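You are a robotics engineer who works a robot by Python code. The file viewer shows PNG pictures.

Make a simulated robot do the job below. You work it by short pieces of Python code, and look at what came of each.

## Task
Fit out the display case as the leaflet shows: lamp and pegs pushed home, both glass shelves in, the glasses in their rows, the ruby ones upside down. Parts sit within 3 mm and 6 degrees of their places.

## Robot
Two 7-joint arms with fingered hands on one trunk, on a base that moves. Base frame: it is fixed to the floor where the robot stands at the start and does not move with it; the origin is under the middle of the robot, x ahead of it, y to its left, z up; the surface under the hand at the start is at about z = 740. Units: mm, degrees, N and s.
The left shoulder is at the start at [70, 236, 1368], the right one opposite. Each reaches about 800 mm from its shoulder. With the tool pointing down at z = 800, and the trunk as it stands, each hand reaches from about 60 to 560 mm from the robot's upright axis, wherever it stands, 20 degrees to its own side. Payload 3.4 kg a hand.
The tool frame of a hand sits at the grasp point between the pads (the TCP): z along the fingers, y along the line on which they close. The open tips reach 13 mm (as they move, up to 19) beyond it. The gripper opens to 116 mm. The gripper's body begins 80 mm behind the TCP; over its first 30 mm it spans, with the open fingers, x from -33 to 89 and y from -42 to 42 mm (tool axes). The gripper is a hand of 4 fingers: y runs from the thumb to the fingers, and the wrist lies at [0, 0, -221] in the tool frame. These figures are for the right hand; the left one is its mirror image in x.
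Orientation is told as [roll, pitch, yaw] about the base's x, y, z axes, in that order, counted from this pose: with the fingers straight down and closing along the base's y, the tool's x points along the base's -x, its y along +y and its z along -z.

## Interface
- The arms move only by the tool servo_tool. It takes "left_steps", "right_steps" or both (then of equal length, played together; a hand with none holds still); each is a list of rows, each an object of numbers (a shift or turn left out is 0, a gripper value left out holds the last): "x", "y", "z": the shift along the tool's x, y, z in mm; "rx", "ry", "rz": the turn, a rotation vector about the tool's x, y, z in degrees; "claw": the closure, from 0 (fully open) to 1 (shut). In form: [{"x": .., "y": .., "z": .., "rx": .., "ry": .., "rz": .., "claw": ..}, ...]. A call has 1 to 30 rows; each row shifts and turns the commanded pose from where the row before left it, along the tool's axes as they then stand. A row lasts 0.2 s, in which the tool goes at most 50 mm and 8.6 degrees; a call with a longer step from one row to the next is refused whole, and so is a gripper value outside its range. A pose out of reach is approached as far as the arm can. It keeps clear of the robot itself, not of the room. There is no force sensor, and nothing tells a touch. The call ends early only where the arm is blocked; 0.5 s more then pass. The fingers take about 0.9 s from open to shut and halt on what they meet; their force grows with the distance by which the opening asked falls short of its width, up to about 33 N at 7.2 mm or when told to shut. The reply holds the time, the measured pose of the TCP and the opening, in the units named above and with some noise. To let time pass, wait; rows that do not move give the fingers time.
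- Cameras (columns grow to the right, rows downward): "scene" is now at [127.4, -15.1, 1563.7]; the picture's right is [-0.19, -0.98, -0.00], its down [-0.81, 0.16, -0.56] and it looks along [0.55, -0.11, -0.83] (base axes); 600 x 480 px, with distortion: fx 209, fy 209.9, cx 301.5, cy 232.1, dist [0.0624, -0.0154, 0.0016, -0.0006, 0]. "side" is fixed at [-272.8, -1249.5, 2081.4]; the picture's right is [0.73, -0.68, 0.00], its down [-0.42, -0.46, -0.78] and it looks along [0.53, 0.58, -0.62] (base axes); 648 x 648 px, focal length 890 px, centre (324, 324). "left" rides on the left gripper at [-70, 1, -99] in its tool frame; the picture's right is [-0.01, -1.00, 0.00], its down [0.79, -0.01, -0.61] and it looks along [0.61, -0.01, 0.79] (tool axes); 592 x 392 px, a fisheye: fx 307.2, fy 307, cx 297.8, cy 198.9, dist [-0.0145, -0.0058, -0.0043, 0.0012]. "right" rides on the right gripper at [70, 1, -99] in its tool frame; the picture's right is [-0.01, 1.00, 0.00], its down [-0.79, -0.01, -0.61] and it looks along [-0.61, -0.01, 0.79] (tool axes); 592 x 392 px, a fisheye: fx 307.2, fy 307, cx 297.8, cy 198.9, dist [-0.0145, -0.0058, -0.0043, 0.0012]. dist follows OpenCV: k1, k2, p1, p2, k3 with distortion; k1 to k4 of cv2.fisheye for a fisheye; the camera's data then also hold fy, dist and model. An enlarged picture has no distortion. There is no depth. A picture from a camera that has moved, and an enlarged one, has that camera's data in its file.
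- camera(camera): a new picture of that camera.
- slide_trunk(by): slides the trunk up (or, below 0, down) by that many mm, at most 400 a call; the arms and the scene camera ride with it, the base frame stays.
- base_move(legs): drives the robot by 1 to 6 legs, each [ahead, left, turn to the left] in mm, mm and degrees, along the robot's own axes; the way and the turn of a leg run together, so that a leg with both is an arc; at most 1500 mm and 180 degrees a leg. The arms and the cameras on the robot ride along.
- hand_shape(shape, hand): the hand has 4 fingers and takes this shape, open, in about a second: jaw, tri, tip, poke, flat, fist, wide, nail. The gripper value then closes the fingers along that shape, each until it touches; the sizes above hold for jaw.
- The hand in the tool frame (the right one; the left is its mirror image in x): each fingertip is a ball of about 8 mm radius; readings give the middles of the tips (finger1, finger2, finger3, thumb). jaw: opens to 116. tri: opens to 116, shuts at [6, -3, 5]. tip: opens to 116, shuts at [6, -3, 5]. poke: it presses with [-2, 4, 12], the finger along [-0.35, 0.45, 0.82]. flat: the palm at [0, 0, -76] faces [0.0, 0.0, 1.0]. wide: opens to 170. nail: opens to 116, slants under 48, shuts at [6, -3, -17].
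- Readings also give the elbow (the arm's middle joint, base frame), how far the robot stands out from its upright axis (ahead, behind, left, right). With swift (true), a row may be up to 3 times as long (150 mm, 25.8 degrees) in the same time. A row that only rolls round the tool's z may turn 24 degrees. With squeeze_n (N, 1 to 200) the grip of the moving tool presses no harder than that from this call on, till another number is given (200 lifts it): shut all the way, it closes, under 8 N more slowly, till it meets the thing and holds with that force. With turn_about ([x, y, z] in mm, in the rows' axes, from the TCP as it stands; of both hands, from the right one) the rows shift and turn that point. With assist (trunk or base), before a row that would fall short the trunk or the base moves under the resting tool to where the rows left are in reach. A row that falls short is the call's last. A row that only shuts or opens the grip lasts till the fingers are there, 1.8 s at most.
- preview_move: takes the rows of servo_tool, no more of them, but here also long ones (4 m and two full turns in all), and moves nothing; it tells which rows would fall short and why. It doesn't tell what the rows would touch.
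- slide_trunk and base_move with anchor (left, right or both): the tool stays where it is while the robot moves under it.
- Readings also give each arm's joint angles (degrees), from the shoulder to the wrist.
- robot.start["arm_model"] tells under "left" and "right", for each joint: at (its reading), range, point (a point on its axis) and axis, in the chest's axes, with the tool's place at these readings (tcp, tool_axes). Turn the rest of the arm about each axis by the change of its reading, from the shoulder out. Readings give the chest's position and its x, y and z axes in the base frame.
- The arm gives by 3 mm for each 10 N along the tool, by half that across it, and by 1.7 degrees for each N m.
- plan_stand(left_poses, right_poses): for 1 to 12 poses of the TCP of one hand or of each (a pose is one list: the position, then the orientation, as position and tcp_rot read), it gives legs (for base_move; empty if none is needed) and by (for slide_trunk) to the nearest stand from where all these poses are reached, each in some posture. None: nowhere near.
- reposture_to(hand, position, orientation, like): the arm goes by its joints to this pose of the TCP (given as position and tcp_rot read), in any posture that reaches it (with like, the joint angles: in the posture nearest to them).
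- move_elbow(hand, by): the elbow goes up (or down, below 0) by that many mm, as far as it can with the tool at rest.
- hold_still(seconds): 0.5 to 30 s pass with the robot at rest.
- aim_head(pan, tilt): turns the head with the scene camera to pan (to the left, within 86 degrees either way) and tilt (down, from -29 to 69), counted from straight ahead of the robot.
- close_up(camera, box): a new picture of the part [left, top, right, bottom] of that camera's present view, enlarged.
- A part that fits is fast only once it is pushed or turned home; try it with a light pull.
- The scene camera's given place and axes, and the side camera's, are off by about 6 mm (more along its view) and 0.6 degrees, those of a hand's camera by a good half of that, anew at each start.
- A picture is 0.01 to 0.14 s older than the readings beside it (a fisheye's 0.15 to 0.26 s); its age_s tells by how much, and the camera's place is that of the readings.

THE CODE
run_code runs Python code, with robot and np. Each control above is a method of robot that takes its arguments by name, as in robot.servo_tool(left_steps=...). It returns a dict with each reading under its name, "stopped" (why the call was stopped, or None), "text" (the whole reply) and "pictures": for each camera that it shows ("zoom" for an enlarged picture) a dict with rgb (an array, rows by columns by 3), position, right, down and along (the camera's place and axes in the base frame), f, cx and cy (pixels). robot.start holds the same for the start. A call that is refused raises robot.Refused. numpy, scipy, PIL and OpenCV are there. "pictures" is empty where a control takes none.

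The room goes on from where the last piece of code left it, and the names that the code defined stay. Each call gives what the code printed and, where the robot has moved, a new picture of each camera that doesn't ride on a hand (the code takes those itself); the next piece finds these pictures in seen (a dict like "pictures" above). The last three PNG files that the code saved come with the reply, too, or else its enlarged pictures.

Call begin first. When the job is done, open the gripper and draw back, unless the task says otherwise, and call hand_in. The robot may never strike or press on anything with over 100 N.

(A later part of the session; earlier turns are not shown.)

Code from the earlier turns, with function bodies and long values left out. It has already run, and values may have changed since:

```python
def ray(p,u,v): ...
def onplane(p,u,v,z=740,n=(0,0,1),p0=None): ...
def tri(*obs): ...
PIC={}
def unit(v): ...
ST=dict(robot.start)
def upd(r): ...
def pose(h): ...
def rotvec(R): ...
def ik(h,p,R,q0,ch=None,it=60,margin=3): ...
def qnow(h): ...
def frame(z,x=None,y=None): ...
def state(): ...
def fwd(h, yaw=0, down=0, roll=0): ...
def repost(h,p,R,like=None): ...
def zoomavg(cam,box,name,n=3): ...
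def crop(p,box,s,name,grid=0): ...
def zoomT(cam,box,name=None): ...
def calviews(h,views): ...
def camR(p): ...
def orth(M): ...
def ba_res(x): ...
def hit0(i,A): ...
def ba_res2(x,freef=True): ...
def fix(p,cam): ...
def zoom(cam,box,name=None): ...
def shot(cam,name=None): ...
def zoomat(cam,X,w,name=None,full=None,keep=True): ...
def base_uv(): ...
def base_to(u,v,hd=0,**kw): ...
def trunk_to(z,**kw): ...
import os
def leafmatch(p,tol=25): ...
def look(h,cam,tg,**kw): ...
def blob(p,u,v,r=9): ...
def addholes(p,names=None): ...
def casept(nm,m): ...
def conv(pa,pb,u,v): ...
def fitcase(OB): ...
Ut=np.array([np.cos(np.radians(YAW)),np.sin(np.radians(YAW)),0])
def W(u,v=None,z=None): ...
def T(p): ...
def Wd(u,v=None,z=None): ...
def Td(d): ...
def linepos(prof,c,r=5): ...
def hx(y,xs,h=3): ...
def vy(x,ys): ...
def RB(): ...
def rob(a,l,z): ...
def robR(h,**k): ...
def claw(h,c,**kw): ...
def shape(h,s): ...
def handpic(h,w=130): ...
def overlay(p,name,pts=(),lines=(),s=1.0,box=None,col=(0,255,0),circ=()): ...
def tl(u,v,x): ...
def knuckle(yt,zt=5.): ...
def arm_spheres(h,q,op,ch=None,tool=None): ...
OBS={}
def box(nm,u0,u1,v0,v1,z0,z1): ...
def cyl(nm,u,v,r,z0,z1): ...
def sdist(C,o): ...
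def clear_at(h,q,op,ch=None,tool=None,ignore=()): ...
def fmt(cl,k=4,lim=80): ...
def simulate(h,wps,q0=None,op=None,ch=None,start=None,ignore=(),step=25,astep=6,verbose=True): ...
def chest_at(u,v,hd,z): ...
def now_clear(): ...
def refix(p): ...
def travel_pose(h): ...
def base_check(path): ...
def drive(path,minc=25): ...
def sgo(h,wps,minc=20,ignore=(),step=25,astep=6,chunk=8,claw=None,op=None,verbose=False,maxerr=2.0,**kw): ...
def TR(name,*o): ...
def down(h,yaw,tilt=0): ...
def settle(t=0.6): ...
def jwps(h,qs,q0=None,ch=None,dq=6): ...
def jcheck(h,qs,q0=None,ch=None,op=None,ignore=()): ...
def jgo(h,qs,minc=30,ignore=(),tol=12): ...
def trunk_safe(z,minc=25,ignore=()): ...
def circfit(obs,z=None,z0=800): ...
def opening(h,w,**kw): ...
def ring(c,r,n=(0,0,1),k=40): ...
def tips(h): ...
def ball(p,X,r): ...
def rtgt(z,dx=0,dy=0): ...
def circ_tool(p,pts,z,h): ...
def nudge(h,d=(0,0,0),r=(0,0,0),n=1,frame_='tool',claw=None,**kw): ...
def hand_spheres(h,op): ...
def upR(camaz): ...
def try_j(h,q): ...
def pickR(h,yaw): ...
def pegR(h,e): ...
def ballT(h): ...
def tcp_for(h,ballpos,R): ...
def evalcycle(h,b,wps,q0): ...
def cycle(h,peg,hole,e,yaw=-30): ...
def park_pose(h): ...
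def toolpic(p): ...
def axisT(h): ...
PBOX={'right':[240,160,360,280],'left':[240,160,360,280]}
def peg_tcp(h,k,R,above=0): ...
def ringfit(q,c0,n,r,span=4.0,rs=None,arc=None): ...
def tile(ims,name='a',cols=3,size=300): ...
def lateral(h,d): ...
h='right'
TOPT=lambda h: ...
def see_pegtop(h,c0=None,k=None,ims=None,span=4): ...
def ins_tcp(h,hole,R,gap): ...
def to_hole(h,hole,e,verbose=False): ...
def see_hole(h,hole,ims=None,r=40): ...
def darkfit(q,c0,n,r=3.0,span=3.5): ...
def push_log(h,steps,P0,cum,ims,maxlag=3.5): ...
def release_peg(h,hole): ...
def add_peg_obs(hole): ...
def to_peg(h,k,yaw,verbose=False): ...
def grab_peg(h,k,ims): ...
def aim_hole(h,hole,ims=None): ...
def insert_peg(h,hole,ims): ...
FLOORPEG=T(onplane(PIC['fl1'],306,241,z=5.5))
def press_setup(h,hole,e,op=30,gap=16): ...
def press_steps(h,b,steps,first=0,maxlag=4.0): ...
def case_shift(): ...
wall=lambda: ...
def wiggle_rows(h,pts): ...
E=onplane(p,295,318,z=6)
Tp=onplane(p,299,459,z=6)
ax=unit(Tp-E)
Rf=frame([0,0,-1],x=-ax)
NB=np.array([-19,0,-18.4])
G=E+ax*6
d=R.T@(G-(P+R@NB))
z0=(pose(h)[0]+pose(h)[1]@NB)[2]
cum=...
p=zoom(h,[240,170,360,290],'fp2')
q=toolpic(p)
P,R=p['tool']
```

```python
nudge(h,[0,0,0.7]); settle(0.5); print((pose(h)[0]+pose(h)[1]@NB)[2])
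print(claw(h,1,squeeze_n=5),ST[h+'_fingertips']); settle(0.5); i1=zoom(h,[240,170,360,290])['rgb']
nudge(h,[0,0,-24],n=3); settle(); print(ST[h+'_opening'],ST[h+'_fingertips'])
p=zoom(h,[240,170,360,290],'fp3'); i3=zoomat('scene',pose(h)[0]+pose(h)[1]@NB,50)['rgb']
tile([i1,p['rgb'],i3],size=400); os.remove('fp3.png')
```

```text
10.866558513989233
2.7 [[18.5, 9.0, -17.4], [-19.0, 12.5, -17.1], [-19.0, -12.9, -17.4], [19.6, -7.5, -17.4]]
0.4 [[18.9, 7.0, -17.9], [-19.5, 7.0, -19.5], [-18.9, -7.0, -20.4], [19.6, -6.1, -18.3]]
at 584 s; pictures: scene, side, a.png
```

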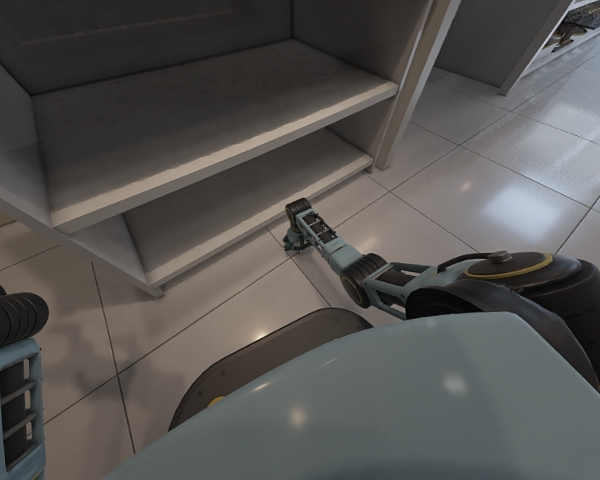

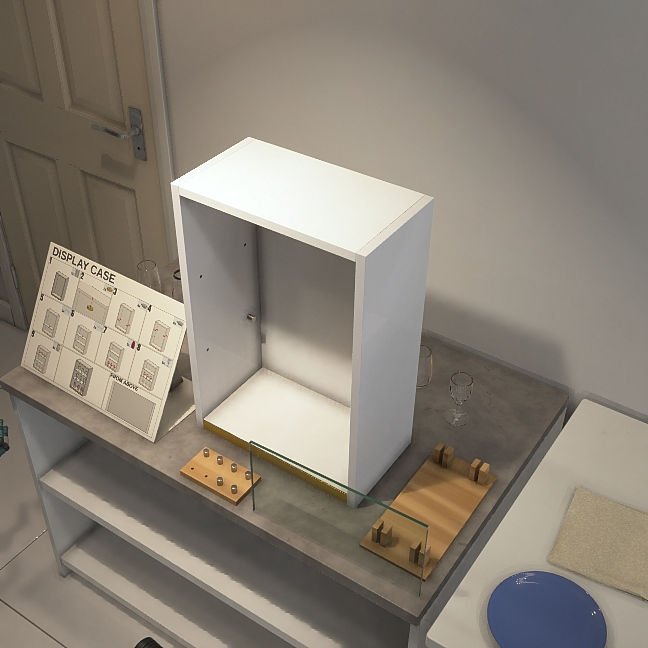

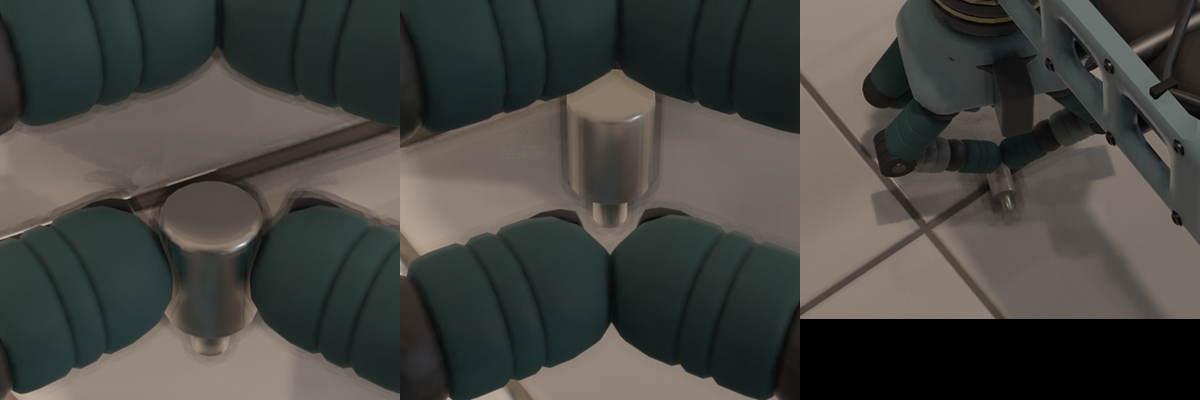

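```python
nudge(h,[0,0,-25],n=3); shape(h,'jaw'); print(opening(h,22),ST[h+'_fingertips'])
settle(); JB=np.array([-19,0,5.]); print(T(pose(h)[0]+pose(h)[1]@JB))
p=zoomat(h,G,120,'fp1'); q=toolpic(p); P,R=p['tool']
overlay(q,'fp1',lines=[ring(R.T@(E-P),6,n=R.T@ax),ring(R.T@(E+14*ax-P),6,n=R.T@ax),ring(R.T@(E+22.5*ax-P),2.5,n=R.T@ax)])
```

```text
22.4 [[19.6, 17.1, 4.0], [-18.8, 17.8, 4.1], [-18.5, -15.7, 3.9], [17.7, -18.9, 4.5]]
[-278.9  176.2   34.3]
at 589 s; pictures: scene, side, fp1.png
```

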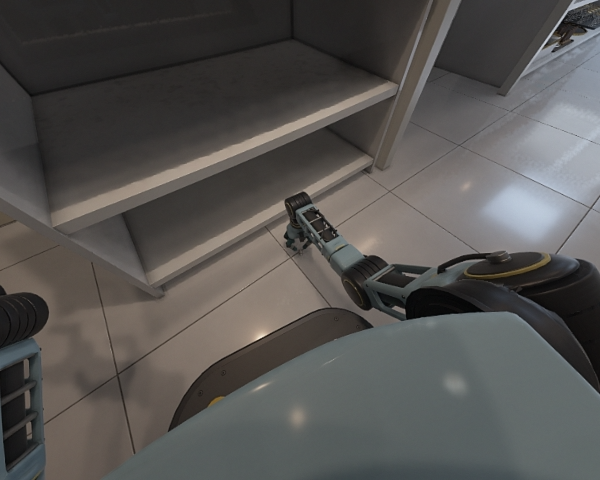

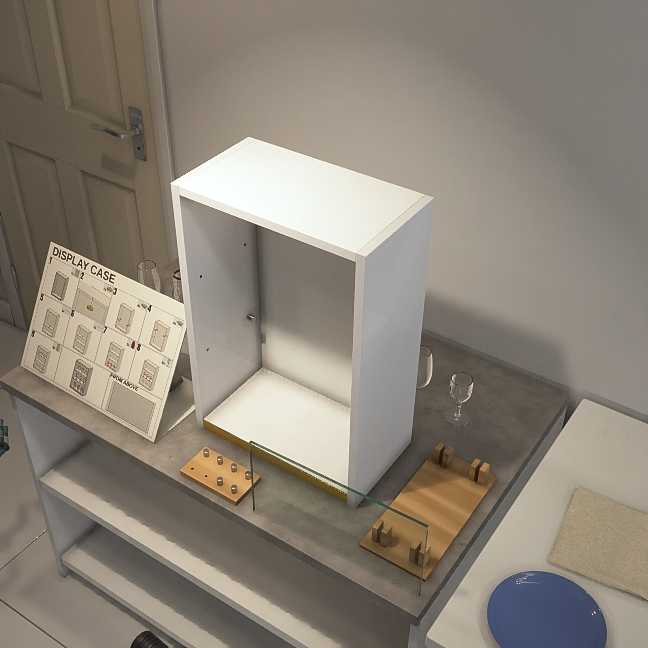

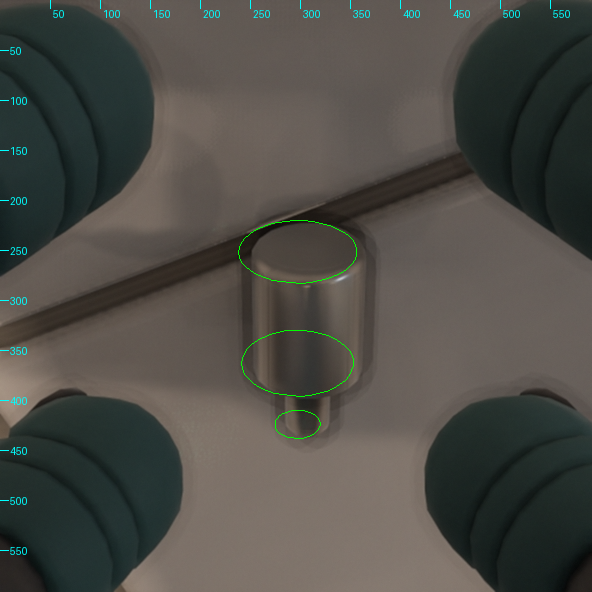

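```python
P,R=pose(h); G=E+ax*6.5+R[:,1]*1.0; d=R.T@(G-(P+R@JB)); print(d)
nudge(h,[d[0],d[1],d[2]-7],n=5); settle(0.5); bz=lambda:(pose(h)[0]+pose(h)[1]@JB)[2]; z0=bz(); cum=0; print(z0)
for st in(2,2,1.5,1.5,1.5,1.5):
    nudge(h,[0,0,st],n=2); cum+=st; settle(0.5); z=bz(); print('cmd %.1f z %.1f'%(z0-cum,z),np.array(ST[h+'_fingertips'])[:,1:].ravel())
    if z-(z0-cum)>2.2: break
p=zoom(h,PBOX[h],'fp2'); q=toolpic(p); P,R=p['tool']
overlay(q,'fp2',lines=[ball(q,JB+[0,s*18.9,0],8) for s in(1,-1)]+[ring(R.T@(E-P),6,n=R.T@ax),ring(R.T@(E+14*ax-P),6,n=R.T@ax)])
zoomat('scene',G,40,'b')
```

```text
[-0.2  0.8 28.3]
13.600068538762866
cmd 11.6 z 11.2 [ 19.1   4.2  19.3   4.6 -19.2   4.7 -19.5   4. ]
cmd 9.6 z 9.2 [ 19.1   4.2  19.3   4.6 -19.2   4.7 -19.5   4. ]
cmd 8.1 z 9.1 [ 19.1   4.2  19.3   4.6 -19.2   4.7 -19.5   4. ]
cmd 6.6 z 8.9 [ 19.    4.5  18.8   4.1 -19.2   4.7 -19.5   4. ]
at 596 s; pictures: scene, side, fp2.png, b.png
```

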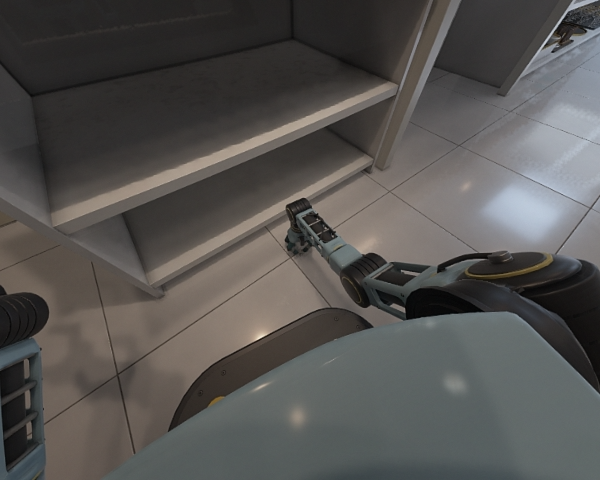

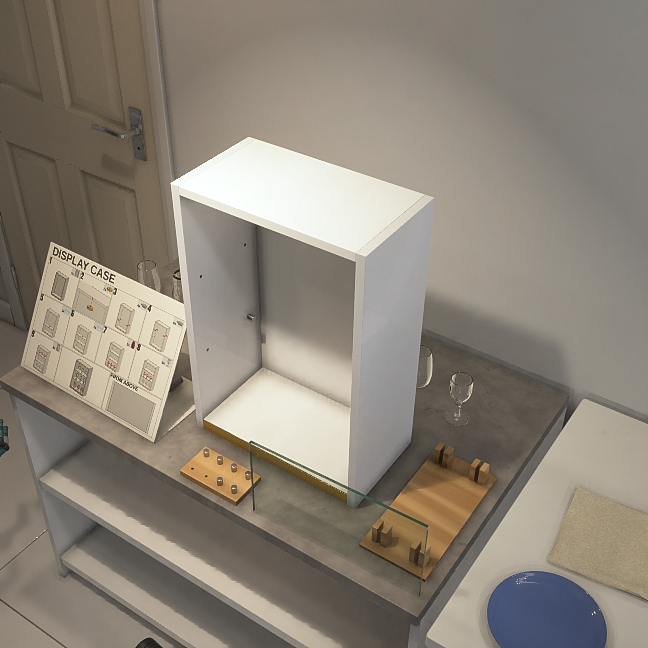

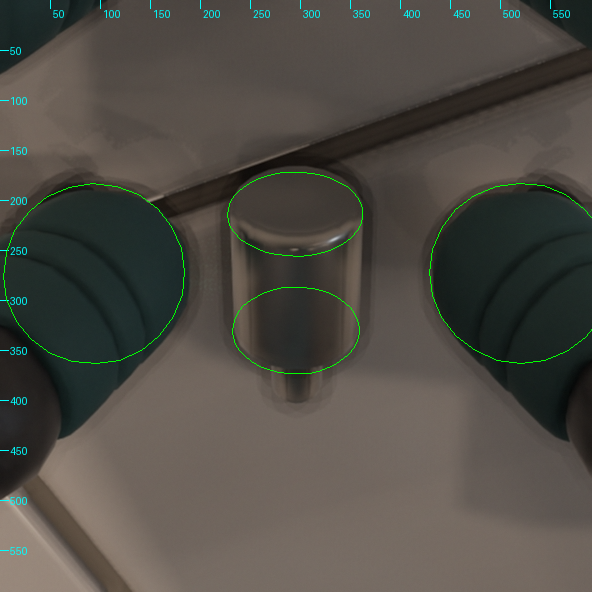

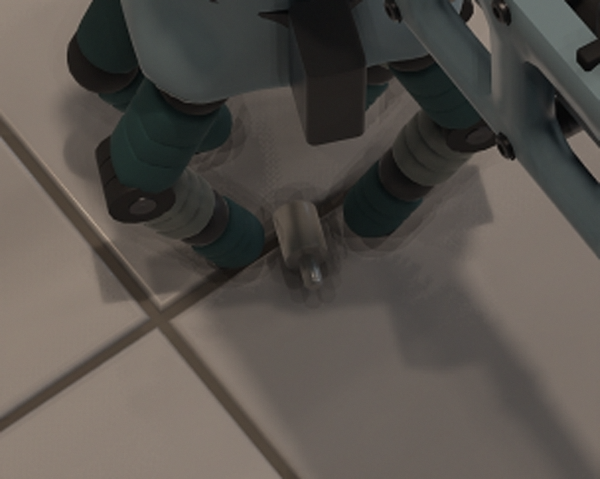

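```python
def turn_about(h,pt,r,n=2,**kw):
    r=np.array(r,float); rows=[dict(rx=float(r[0]/n),ry=float(r[1]/n),rz=float(r[2]/n)) for _ in range(n)]
    return upd(robot.servo_tool(**{h+'_steps':rows},turn_about=[float(x) for x in pt],**kw))
nudge(h,[0,-0.8,-2.6]); turn_about(h,JB,[0,3,0]); settle(0.5)
P,R=pose(h); print('near/far z',(P+R@[19,0,5])[2],(P+R@JB)[2])
ims=[]
print(claw(h,1,squeeze_n=4),ST[h+'_fingertips']); ims.append(zoom(h,PBOX[h])['rgb'])
nudge(h,[0,0,7],n=4); settle(0.5); print(bz(),ST[h+'_fingertips']); ims.append(zoom(h,PBOX[h])['rgb'])
print(claw(h,1,squeeze_n=8),ST[h+'_fingertips']); settle(0.5); ims.append(zoom(h,PBOX[h])['rgb'])
nudge(h,[0,0,-13],n=4); settle(0.5); print(bz(),ST[h+'_fingertips']); ims.append(zoom(h,PBOX[h])['rgb'])
settle(8); print(bz(),ST[h+'_fingertips']); ims.append(zoom(h,PBOX[h])['rgb'])
ims.append(zoomat('scene',G,30)['rgb'])
tile(ims,cols=3,size=330)
```

```text
near/far z 11.001303939675937 9.012537602444072
4.3 [[19.2, 6.4, 4.5], [-19.6, 12.3, 4.5], [-19.8, -10.8, 3.7], [17.9, -7.3, 3.0]]
8.741592449856839 [[19.2, 6.4, 4.5], [-19.6, 12.3, 4.5], [-19.8, -10.8, 3.7], [18.2, -6.1, 3.8]]
3.3 [[19.2, 6.4, 4.5], [-18.6, 11.1, 4.0], [-19.8, -10.8, 3.7], [18.5, -5.9, 3.0]]
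14.445167775321991 [[19.2, 6.4, 4.5], [-18.6, 11.1, 4.0], [-19.8, -10.8, 3.7], [18.5, -5.9, 3.0]]
14.245167775321992 [[19.2, 6.4, 4.5], [-18.6, 11.1, 4.0], [-19.8, -10.8, 3.7], [18.5, -5.9, 3.0]]
at 612 s; pictures: scene, side, a.png
```

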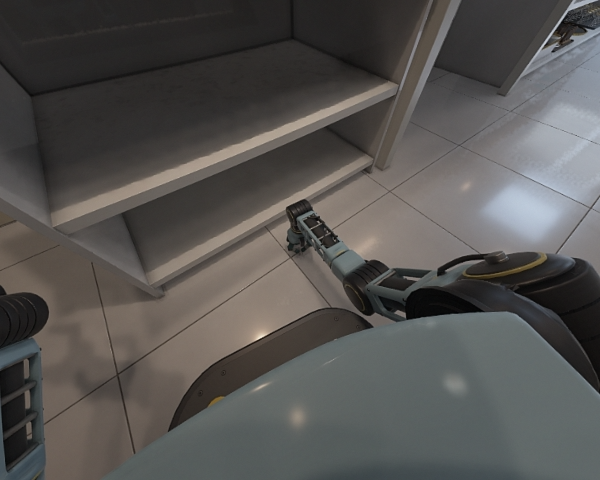

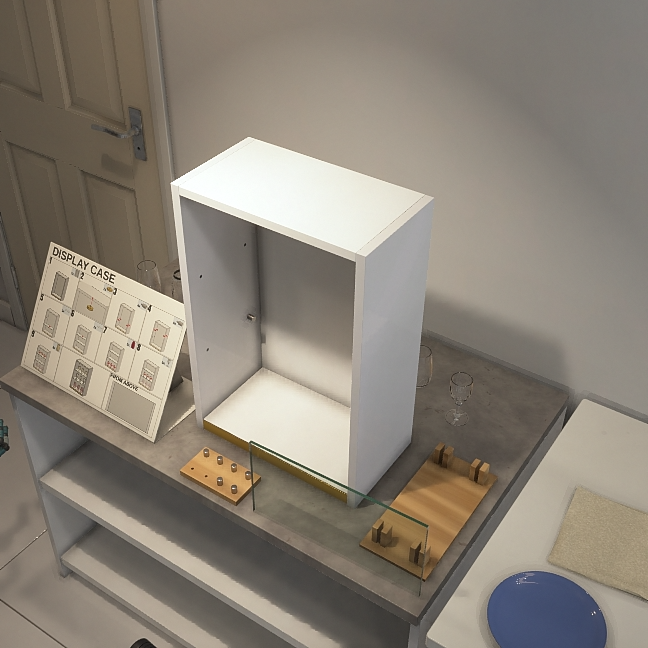

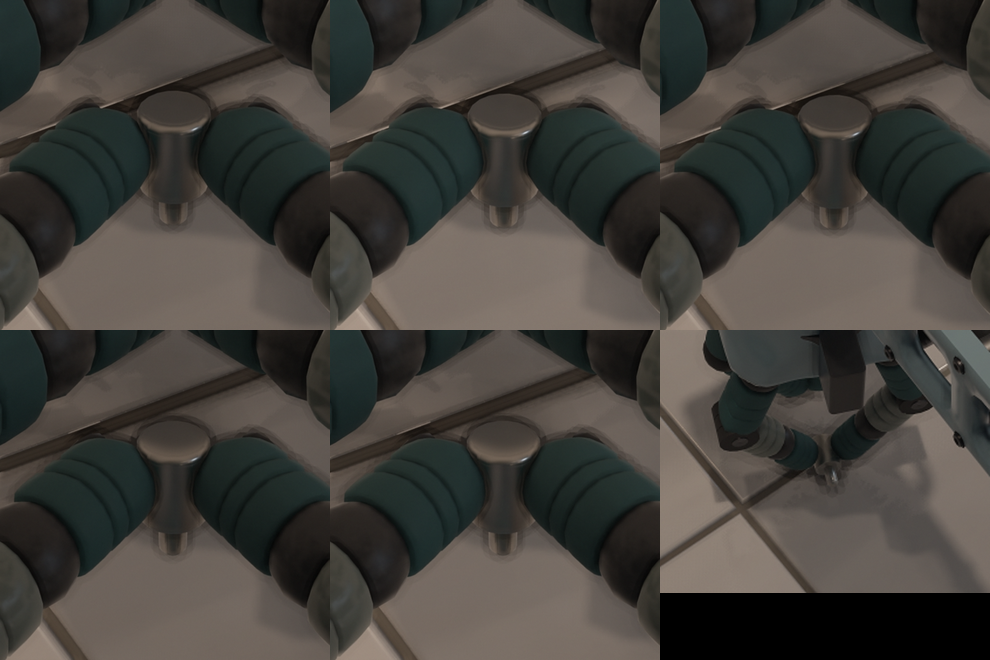

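```python
ims=[]
nudge(h,[0,0,-25],n=6); settle(0.5); print(bz(),ST[h+'_fingertips']); ims.append(zoom(h,PBOX[h])['rgb'])
settle(6); p=zoom(h,PBOX[h]); ims.append(p['rgb']); PIC['fh']=p
ims.append(zoomat('scene',pose(h)[0]+pose(h)[1]@JB,30)['rgb'])
tile(ims,cols=3,size=400)
```

```text
38.84516777532199 [[19.2, 6.4, 4.5], [-18.6, 11.1, 4.0], [-19.8, -10.8, 3.7], [18.5, -5.9, 3.0]]
at 620 s; pictures: scene, side, a.png
```

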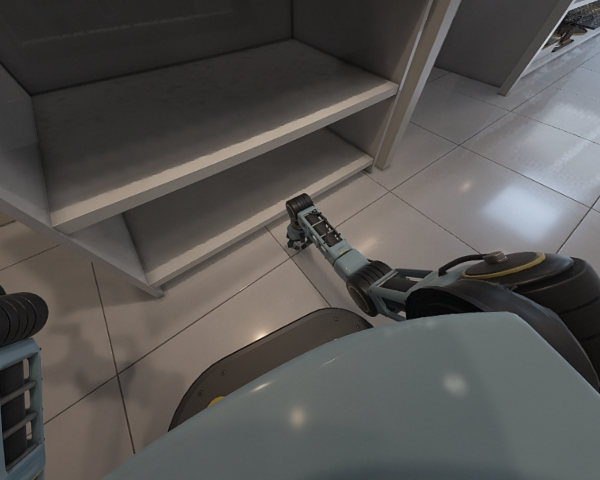

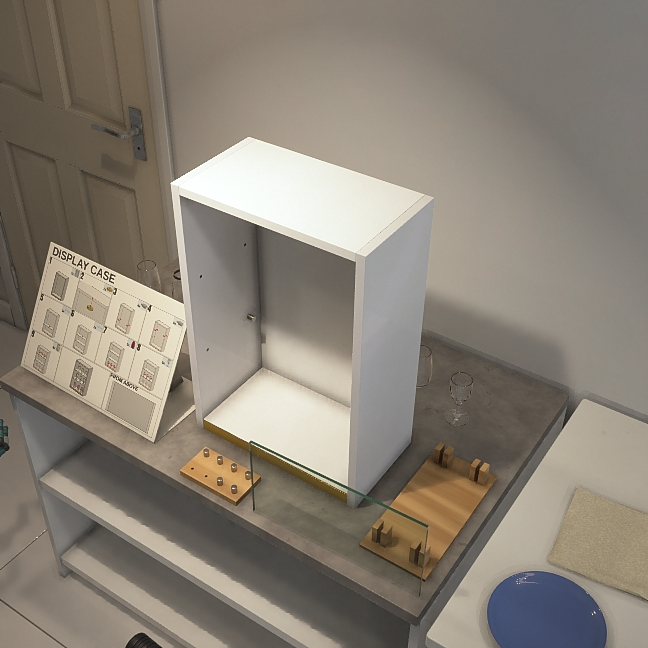

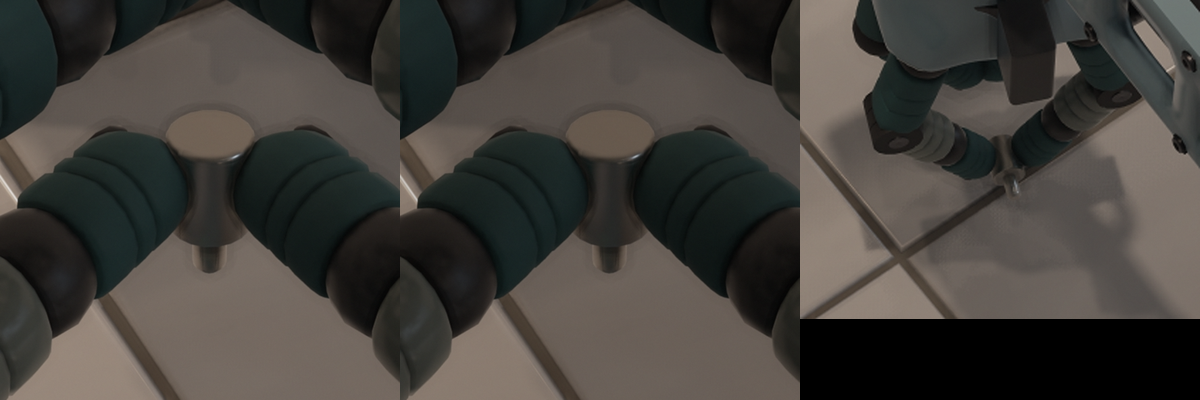

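```python
trunk_safe(800,ignore=['floor']); trunk_safe(1160,ignore=['floor'])
print(ST[h+'_fingertips'],T(pose(h)[0]))
Rb_=fwd('right',yaw=5,down=0)
wps=[(W(-290,160,760),down('right',-20,tilt=10)),(W(-260,150,860),fwd('right',yaw=-5,down=40)),(W(-200,130,900),fwd('right',yaw=5,down=10))]
sgo(h,wps,verbose=True,step=20,astep=4)
print(ST[h+'_fingertips'])
q0=qnow(h)
for bs in((-716,475,-12,1060),(-650,500,-12,1060),(-650,500,-12,1020)):
    ch=chest_at(*bs); print(bs); simulate(h,[(W(-115,118,850),Rb_),(W(-115,118,790),Rb_)],q0=q0,ch=ch)
```

```text
trunk: table/lknuckle 37, leaf/lknuckle 71
chest z 797.3
trunk: table/lknuckle 41, pegboard/rcam 57, leaf/lknuckle 70
chest z 1160.1
[[19.2, 6.4, 4.5], [-18.6, 11.1, 4.0], [-19.8, -10.8, 3.7], [18.5, -5.9, 3.0]] [-261.   168.8  668. ]
  sim [-290.  160.  760.] ikerr 0.0 dq 8 [  12.    7.   -9.   99.    6. -101.  108.] elb [-621.  186.  900.] | table/cam 74, pegboard/cam 79
  sim [-260.  150.  860.] ikerr 0.0 dq 6 [ -7.  15.  -5. 125.  10. -66.  97.] elb [-714.  163.  894.] | 
  sim [-200.  130.  900.] ikerr 0.0 dq 9 [ -6.  27.  -6. 111.  34. -20.  82.] elb [-721.  111.  914.] | 
right at [-202.5  129.8  901.2] err [-2.5 -0.2  1.2] [0.1 0.3 0.2] op 0.0 elb [-722.  112.  913.] q [ -7.  26.  -5. 112.  35. -20.  81.] | 
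[[18.7, 5.6, 5.2], [-19.1, 4.6, 4.1], [-19.5, -5.7, 4.0], [17.0, -5.1, 4.3]]
(-716, 475, -12, 1060)
  sim [-115.  118.  850.] ikerr 0.0 dq 4 [ 13.  27. -15.  93.  41.  -9.  79.] elb [-640.   96.  827.] | pegboard/tip 53, table/tip 56
  sim [-115.  118.  790.] ikerr 0.0 dq 4 [ 15.  31. -25.  83.  45.   4.  79.] elb [-637.   85.  835.] | pegboard/dist 8, table/knuckle 17
(-650, 500, -12, 1060)
  sim [-115.  118.  850.] ikerr 0.0 dq 5 [ -1.  36.  -8. 106.  45.  -7.  81.] elb [-640.   95.  837.] | pegboard/tip 37, table/dist 48
  sim [-115.  118.  790.] ikerr 0.0 dq 4 [  1.  40. -18.  96.  47.   6.  81.] elb [-635.   85.  844.] | pegboard/dist 8, table/knuckle 17
(-650, 500, -12, 1020)
  sim [-115.  118.  850.] ikerr 0.0 dq 2 [ -0.  34.  -3. 111.  44. -15.  82.] elb [-635.  100.  793.] | pegboard/tip 4, table/dist 14, leaf/dist 77
  sim [-115.  118.  790.] ikerr 0.0 dq 4 [ -1.  38. -11. 103.  47.  -3.  80.] elb [-640.   92.  800.] | pegboard/dist 8, table/knuckle 17
at 636 s; pictures: scene, side
```

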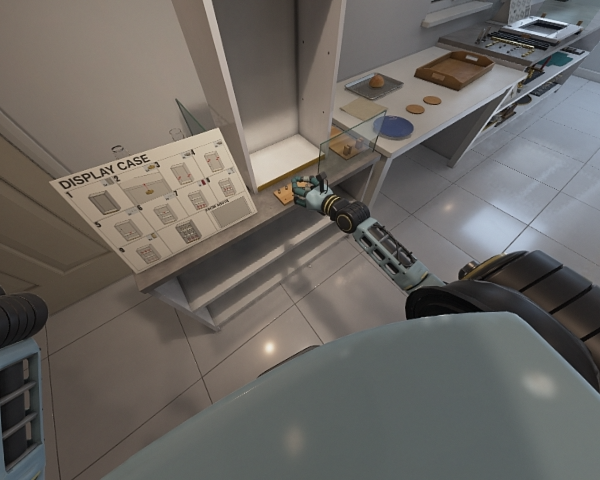

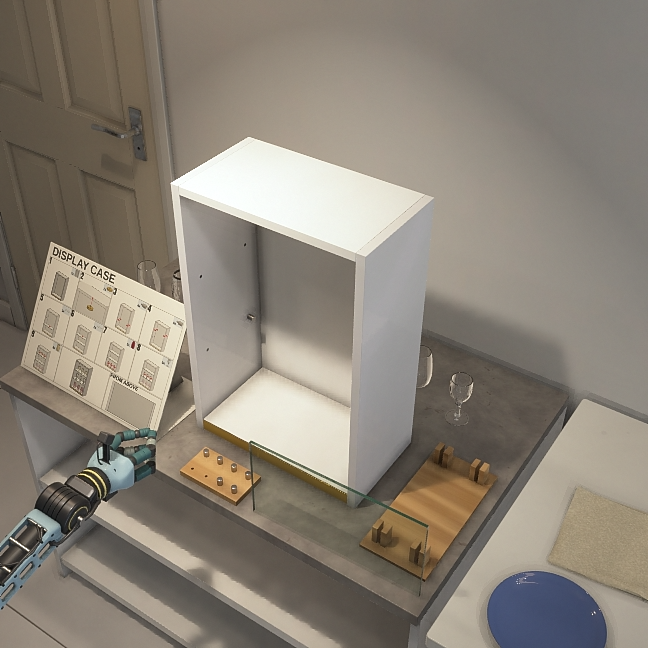

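```python
upd(robot.aim_head(pan=-15,tilt=55)); s=shot('scene')
zoom('scene',[120,230,420,400],'a'); zoom('scene',[200,130,400,290],'b'); zoom('side',[0,400,300,648],'c')
```

```text
at 637 s; pictures: scene, side, a.png, b.png, c.png
```

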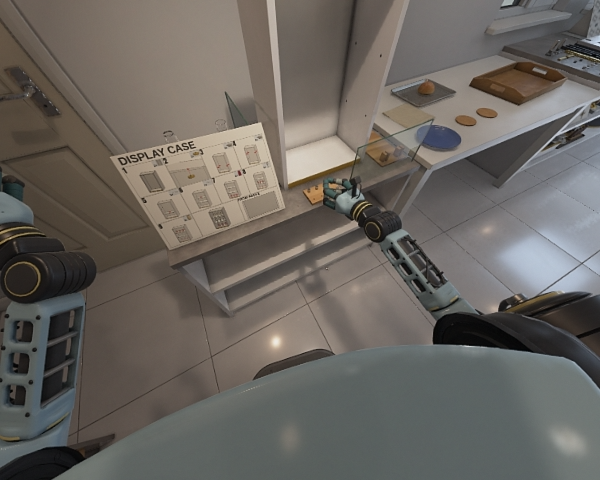

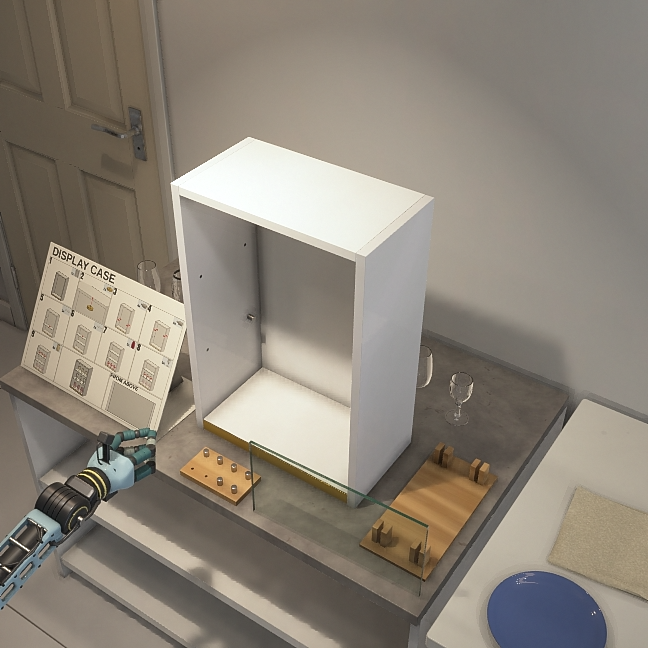

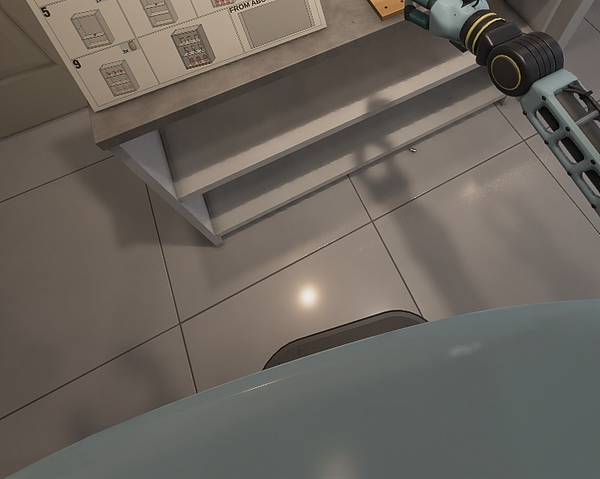

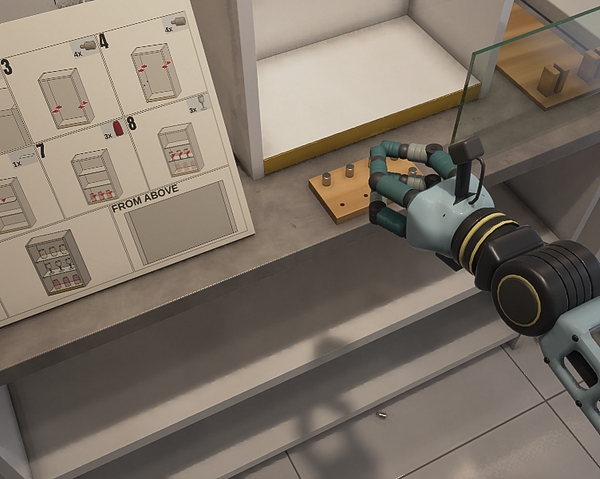

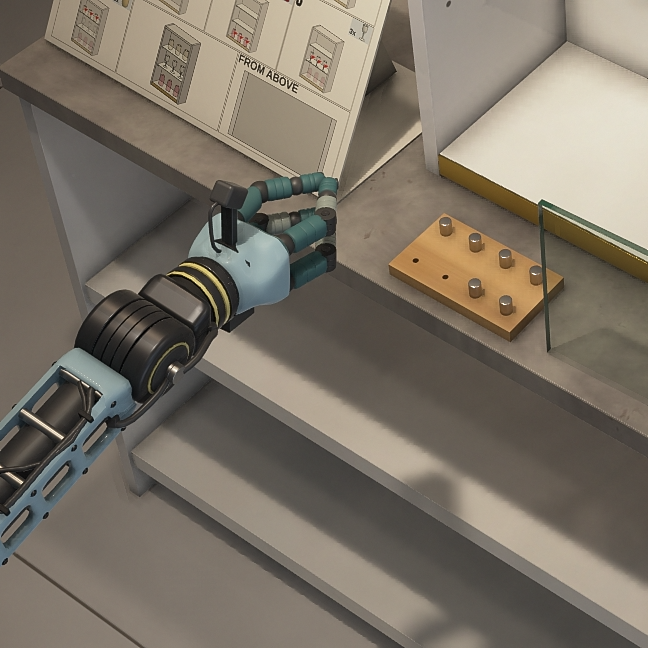

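```python
p=zoom('scene',[302,250,352,290],'fl2')
pb=PIC['b']; pc=PIC['c']
print('peg',T(onplane(pb,381,414,z=6)))
print('low shelf corner',T(tri((PIC['a'],217,237),(PIC['c'],132,455))[0]),'mid shelf corner',T(tri((PIC['a'],181,196),(PIC['c'],84,291))[0]),'leg',T(onplane(PIC['a'],222,245,z=0)),T(onplane(PIC['c'],140,496,z=0)))
```

```text
peg [-122.5  -18.7    6. ]
low shelf corner [-123.8  644.5   91.4] mid shelf corner [-125.1  637.   407.7] leg [-122.4  653.4    0. ] [-119.9  653.8    0. ]
at 637 s; pictures: fl2.png
```

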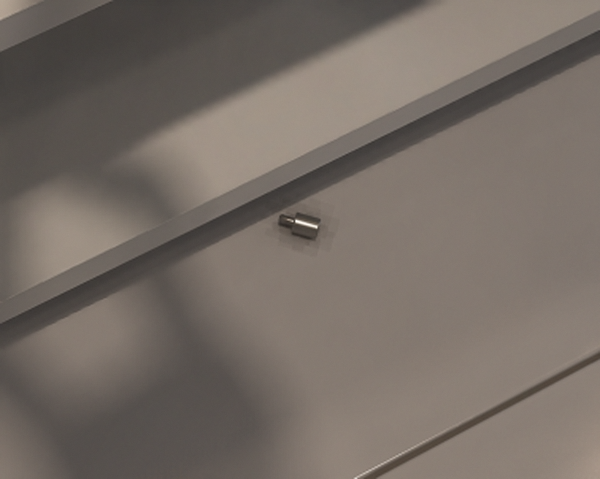

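```python
OBS.pop('table'); box('table',-140,562,-418,674,700,742); box('tmid',-126,562,-400,655,385,409); box('tlow',-125,562,-400,655,71,92); box('tsideL',-126,562,636,657,0,742); box('tsideR',-126,562,-402,-380,0,742)
_bc=base_check
box('tablefoot',-140,562,-418,674,0,1)
def base_check(path):
    keep=OBS['table']; box('table',-140,562,-418,674,0,742)
    try: return _bc(path)
    finally: OBS['table']=keep
OBS.pop('tablefoot')
FP=T(onplane(PIC['fl2'],306,226,z=6)); print(FP,T(onplane(PIC['fl2'],279,220,z=6))-T(onplane(PIC['fl2'],320,228,z=6)))
Rk=fwd('right',yaw=0,down=22)
for bs in((-720,380,0,520),(-700,420,-5,500)):
    ch=chest_at(*bs); print(bs)
    q0,e=ik(h,W(-260,0,170),fwd('right',yaw=0,down=25),[15,10,-15,90,60,-20,60],ch); print(q0,e)
    simulate(h,[(W(-200,-19,45),Rk),(W(-102,-19,28),Rk),(W(-280,30,28),Rk)],q0=q0,ch=ch,op=40)
    print(fmt(clear_at('left',qnow('left'),60,ch),lim=200))
```

```text
[-127.1  -20.4    6. ] [15.5 18.6  0. ]
(-720, 380, 0, 520)
[-31.7  18.7  18.4 117.2  39.4 -26.1  74.3] 0.004445316758826613
  sim [-200.  -19.   45.] ikerr 0.0 dq 10 [-10.  37. -14.  76.  56.   7.  73.] elb [-660.  -13.  295.] | floor/tip 17, tlow/tip 56
  sim [-102.  -19.   28.] ikerr 0.0 dq 11 [ 23.  34. -45.  43.  51.  16.  93.] elb [-536.    9.  310.] | tlow/knuckle -1, floor/tip 0
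  sim [-280.   30.   28.] ikerr 0.0 dq 10 [-26.  29.  -7.  88.  58.  11.  61.] elb [-731.   16.  291.] | floor/tip 0, tlow/dist 10
tsideL/knuckle 112, tmid/knuckle 128
(-700, 420, -5, 500)
[-30.3  26.1  18.7 116.6  48.  -28.1  71.8] 0.004327621208144401
  sim [-200.  -19.   45.] ikerr 0.0 dq 16 [ -3.  49. -29.  77.  71.  12.  70.] elb [-651.  -17.  309.] | floor/tip 17, tlow/tip 56
  sim [-102.  -19.   28.] ikerr 0.0 dq 11 [ 30.  38. -60.  44.  57.  17.  97.] elb [-535.   18.  310.] | tlow/knuckle -1, floor/tip 0
  sim [-280.   30.   28.] ikerr 0.0 dq 10 [-23.  44. -19.  90.  77.  16.  55.] elb [-720.    1.  303.] | floor/tip 0, tlow/dist 10
tsideL/knuckle 78, tmid/knuckle 90, floor/elbow 189
at 637 s; pictures: none, as the robot has not moved
```

```python
sgo(h,[(W(-270,130,880),fwd('right',yaw=0,down=20))])
drive([(-740,380,0)])
sgo(h,[(W(-270,-10,800),fwd('right',yaw=0,down=25))],verbose=True)
trunk_safe(800); trunk_safe(520)
opening(h,50)
sgo(h,[(W(-200,-19,70),Rk)],verbose=True)
upd(robot.aim_head(pan=-35,tilt=50))
settle(); shot(h,'fp0'); zoomat(h,W(FP),100,'fp1'); zoomat('scene',W(FP),100,'fp4')
```

```text
right at [-268.5  129.2  879.4] err [ 1.5 -0.8 -0.6] [-0.1 -0.4  0.5] op 0.0 elb [-778.  148.  912.] q [-21.  20.   2. 125.  24. -32.  86.] | 
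base path: table/rtip 142, pegboard/rtip 143
base None [-738.9  383.1    0.1]
  sim [-270.  -10.  800.] ikerr 0.0 dq 2 [-31.  28.  14. 112.  35. -20.  86.] elb [-771.   12.  942.] | 
right at [-270.1   -9.2  798.4] err [-0.1  0.8 -1.6] [-0. -0. -0.] op 0.0 elb [-772.   17.  939.] q [-31.  26.  15. 113.  35. -21.  85.] | 
trunk: 
chest z 799.8
trunk: 
chest z 522.1
  sim [-200.  -19.   70.] ikerr 0.0 dq 8 [-8. 34. -8. 78. 40.  1. 85.] elb [-676.   -3.  292.] | floor/tip 42, tlow/tip 55
right at [-199.7  -19.    69. ] err [ 0.3 -0.  -1. ] [-0.1 -0.  -0.2] op 49.4 elb [-678.   -2.  292.] q [-9. 33. -7. 79. 40.  0. 84.] | floor/tip 41, tlow/tip 54
at 656 s; pictures: scene, side, fp0.png, fp1.png, fp4.png
```

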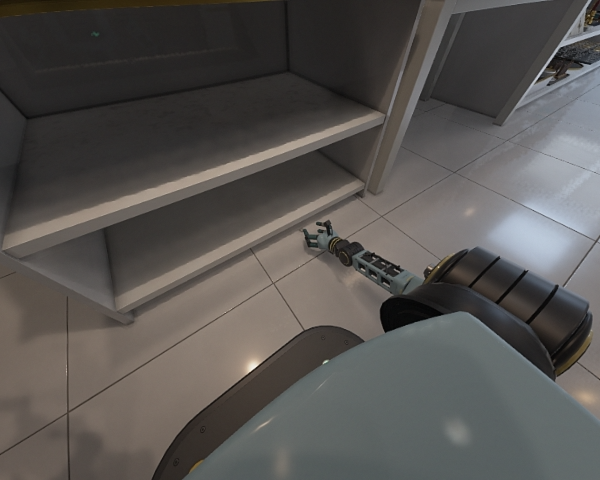

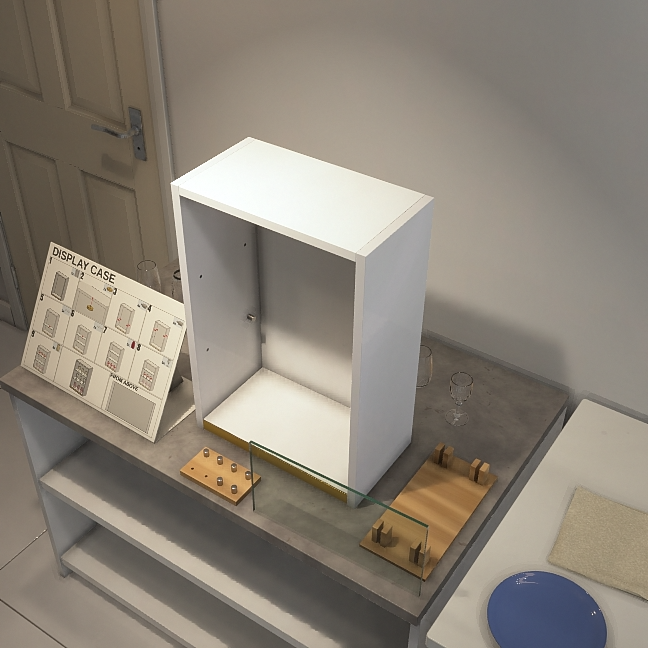

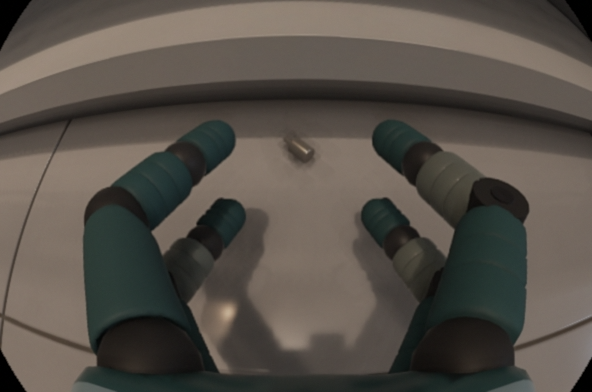

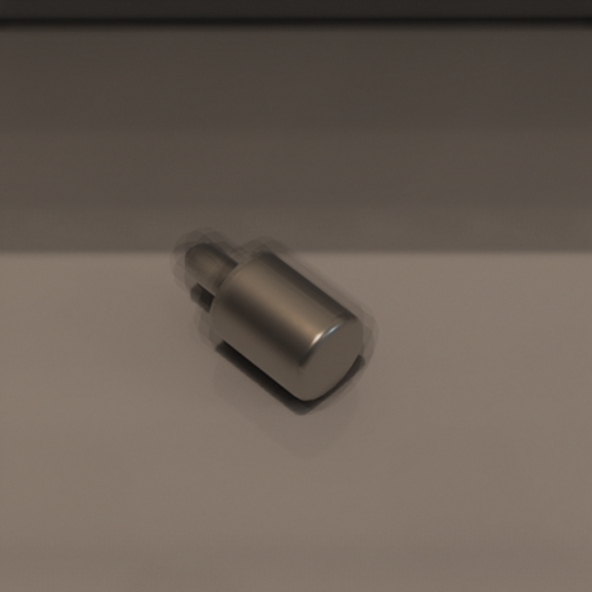

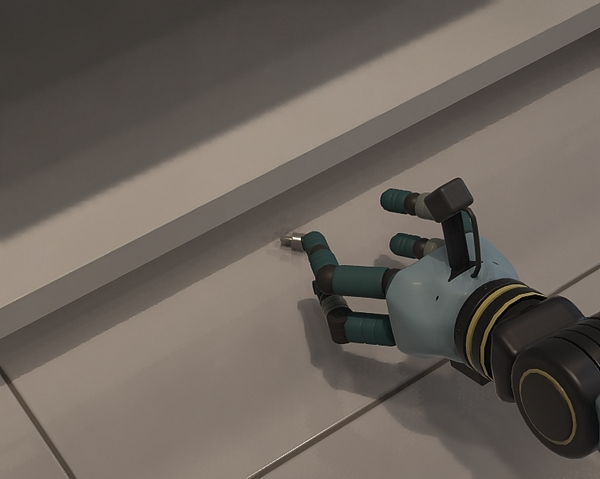

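```python
p=PIC['fp1']; E=onplane(p,332,358,z=6); Tp=onplane(p,200,258,z=6); print('end',T(E),'tip',T(Tp))
print('plinth',T(onplane(PIC['fp0'],300,99,z=0)),T(onplane(p,300,22,z=0)))
def line_uz(pa,ua,pb,ub):
    o1,w1=ray(pa,*ua); o2,w2=ray(pb,*ub); o1,o2,w1,w2=T(o1)[[0,2]],T(o2)[[0,2]],Td(w1)[[0,2]],Td(w2)[[0,2]]
    t=np.linalg.solve(np.c_[w1,-w2],o2-o1); return o1+t[0]*w1
print('top edge',line_uz(PIC['fp0'],(300,36),PIC['fp4'],(300,158)),'bottom edge',line_uz(PIC['fp0'],(300,80),PIC['fp4'],(300,184)))
for u in(-125,-120): print(u,T(onplane(PIC['fp0'],300,36,n=Ut,p0=W(u,0,0))),T(onplane(PIC['fp0'],300,80,n=Ut,p0=W(u,0,0))))
```

```text
end [-134.8  -24.8    6. ] tip [-119.2   -8.9    6. ]
plinth [-69.3 -18.9   0. ] [-70.2 -21.8   0. ]
top edge [-124.4   90.4] bottom edge [-120.9   59. ]
-125 [-125.   -18.5   90.7] [-125.   -18.5   62.1]
-120 [-120.   -18.5   88. ] [-120.   -18.5   58.3]
at 656 s; pictures: none, as the robot has not moved
```

```python
box('tlow',-124,562,-400,655,59,91); box('plinth',-70,562,-400,655,0,60)
opening(h,30)
Rk=fwd('right',yaw=12,down=22); G=E+unit(Tp-E)*5.5; G[2]=10.3
sgo(h,[(G+Wd(-45,-8,12)-Rk@JB,Rk),(G+Wd(-25,-5,1)-Rk@JB,Rk),(G-Rk@JB,Rk)],minc=1,step=8,verbose=True,ignore=['floor'])
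settle(); print(T(pose(h)[0]+pose(h)[1]@JB)); ims=[zoom(h,PBOX[h])['rgb']]
print(claw(h,1,squeeze_n=4),ST[h+'_fingertips']); ims.append(zoom(h,PBOX[h])['rgb'])
nudge(h,(-40,0,0.5),n=10,frame_='case'); settle(); print(ST[h+'_fingertips']); ims.append(zoom(h,PBOX[h])['rgb'])
tile(ims,size=350)
```

```text
sim [-173.5  -28.4   41.8] ikerr 0.0 dq 18 [ 20.  48. -56.  53.  39.  24. 113.] elb [-587.  -42.  341.] | tlow/tip 25, plinth/tip 79
  sim [-153.5  -25.4   30.8] ikerr 0.0 dq 12 [ 27.  42. -62.  41.  35.  27. 119.] elb [-560.  -19.  333.] | tlow/tip 10, plinth/tip 59
  sim [-128.5  -20.4   29.8] ikerr 0.0 dq 8 [ 34.  35. -67.  28.  31.  30. 125.] elb [-530.   10.  330.] | tlow/dist -2, plinth/tip 34
Traceback (most recent call last):
  File "code123", line 5, in <module>
    sgo(h,[(G+Wd(-45,-8,12)-Rk@JB,Rk),(G+Wd(-25,-5,1)-Rk@JB,Rk),(G-Rk@JB,Rk)],minc=1,step=8,verbose=True,ignore=['floor'])
    ~~~^^^^^^^^^^^^^^^^^^^^^^^^^^^^^^^^^^^^^^^^^^^^^^^^^^^^^^^^^^^^^^^^^^^^^^^^^^^^^^^^^^^^^^^^^^^^^^^^^^^^^^^^^^^^^^^^^^^
RuntimeError: refused: ikerr 0.0 clear tlow/dist -2, plinth/tip 34
at 657 s; pictures: scene, side
```

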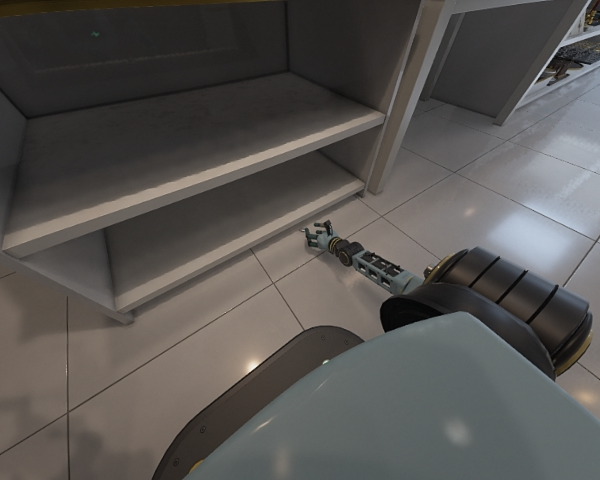

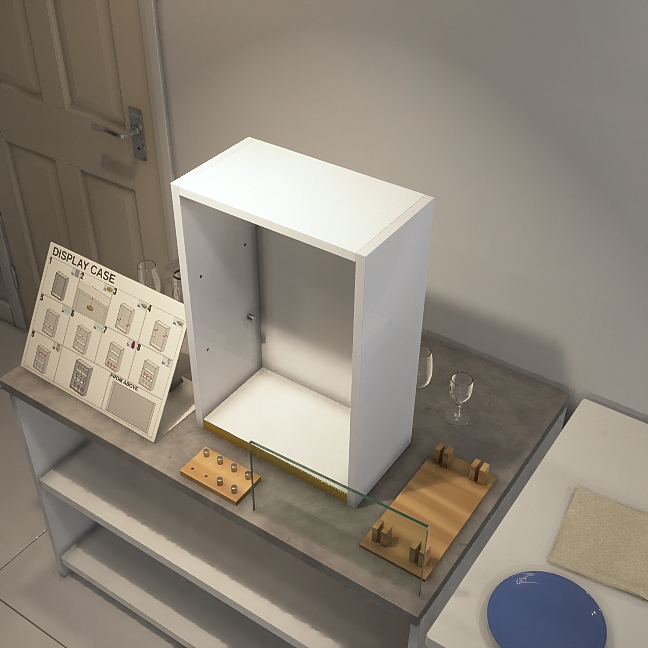

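```python
import inspect,time
state()
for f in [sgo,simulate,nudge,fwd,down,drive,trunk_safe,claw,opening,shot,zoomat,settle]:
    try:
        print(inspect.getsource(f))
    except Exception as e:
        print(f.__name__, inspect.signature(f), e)
p=shot('right','r0')
```

```text
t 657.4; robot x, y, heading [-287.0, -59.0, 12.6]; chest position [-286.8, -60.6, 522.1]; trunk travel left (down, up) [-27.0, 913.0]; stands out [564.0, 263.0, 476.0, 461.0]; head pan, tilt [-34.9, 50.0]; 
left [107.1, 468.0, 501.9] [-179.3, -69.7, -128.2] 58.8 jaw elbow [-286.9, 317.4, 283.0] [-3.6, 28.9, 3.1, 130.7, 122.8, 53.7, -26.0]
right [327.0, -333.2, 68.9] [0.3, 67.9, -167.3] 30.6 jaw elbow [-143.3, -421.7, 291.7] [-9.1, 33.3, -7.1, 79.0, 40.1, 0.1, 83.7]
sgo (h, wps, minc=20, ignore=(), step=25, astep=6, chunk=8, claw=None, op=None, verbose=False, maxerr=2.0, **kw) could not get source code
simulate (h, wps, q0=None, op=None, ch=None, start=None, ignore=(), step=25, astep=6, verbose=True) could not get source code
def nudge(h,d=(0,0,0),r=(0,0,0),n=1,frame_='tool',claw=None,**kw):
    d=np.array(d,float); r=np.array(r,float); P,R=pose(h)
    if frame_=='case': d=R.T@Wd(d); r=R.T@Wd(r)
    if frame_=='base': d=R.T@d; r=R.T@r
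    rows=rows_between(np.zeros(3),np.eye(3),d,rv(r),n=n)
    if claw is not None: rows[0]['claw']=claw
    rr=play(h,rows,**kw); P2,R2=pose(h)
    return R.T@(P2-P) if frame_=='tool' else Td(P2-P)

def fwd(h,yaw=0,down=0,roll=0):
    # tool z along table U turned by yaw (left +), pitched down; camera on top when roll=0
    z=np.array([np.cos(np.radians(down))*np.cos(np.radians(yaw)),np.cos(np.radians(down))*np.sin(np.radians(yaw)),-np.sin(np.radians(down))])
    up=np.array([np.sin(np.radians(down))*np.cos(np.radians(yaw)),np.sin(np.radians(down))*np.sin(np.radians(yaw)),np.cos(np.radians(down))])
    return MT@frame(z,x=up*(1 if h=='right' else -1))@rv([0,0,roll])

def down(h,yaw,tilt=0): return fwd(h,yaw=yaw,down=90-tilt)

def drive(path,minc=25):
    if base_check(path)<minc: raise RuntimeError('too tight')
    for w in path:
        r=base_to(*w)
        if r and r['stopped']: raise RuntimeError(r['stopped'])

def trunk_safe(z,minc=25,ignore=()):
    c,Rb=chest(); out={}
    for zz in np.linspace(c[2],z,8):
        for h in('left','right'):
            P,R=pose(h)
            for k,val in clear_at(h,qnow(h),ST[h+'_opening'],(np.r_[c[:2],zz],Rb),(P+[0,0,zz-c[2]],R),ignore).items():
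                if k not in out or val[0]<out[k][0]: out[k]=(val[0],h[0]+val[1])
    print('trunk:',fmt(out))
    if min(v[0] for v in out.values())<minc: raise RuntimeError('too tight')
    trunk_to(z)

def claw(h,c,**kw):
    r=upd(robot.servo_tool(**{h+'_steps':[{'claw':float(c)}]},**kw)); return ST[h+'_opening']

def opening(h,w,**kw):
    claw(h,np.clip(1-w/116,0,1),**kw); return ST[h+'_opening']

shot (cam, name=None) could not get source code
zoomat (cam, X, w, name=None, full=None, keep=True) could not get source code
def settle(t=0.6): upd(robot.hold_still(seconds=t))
at 657 s; pictures: r0.png
```

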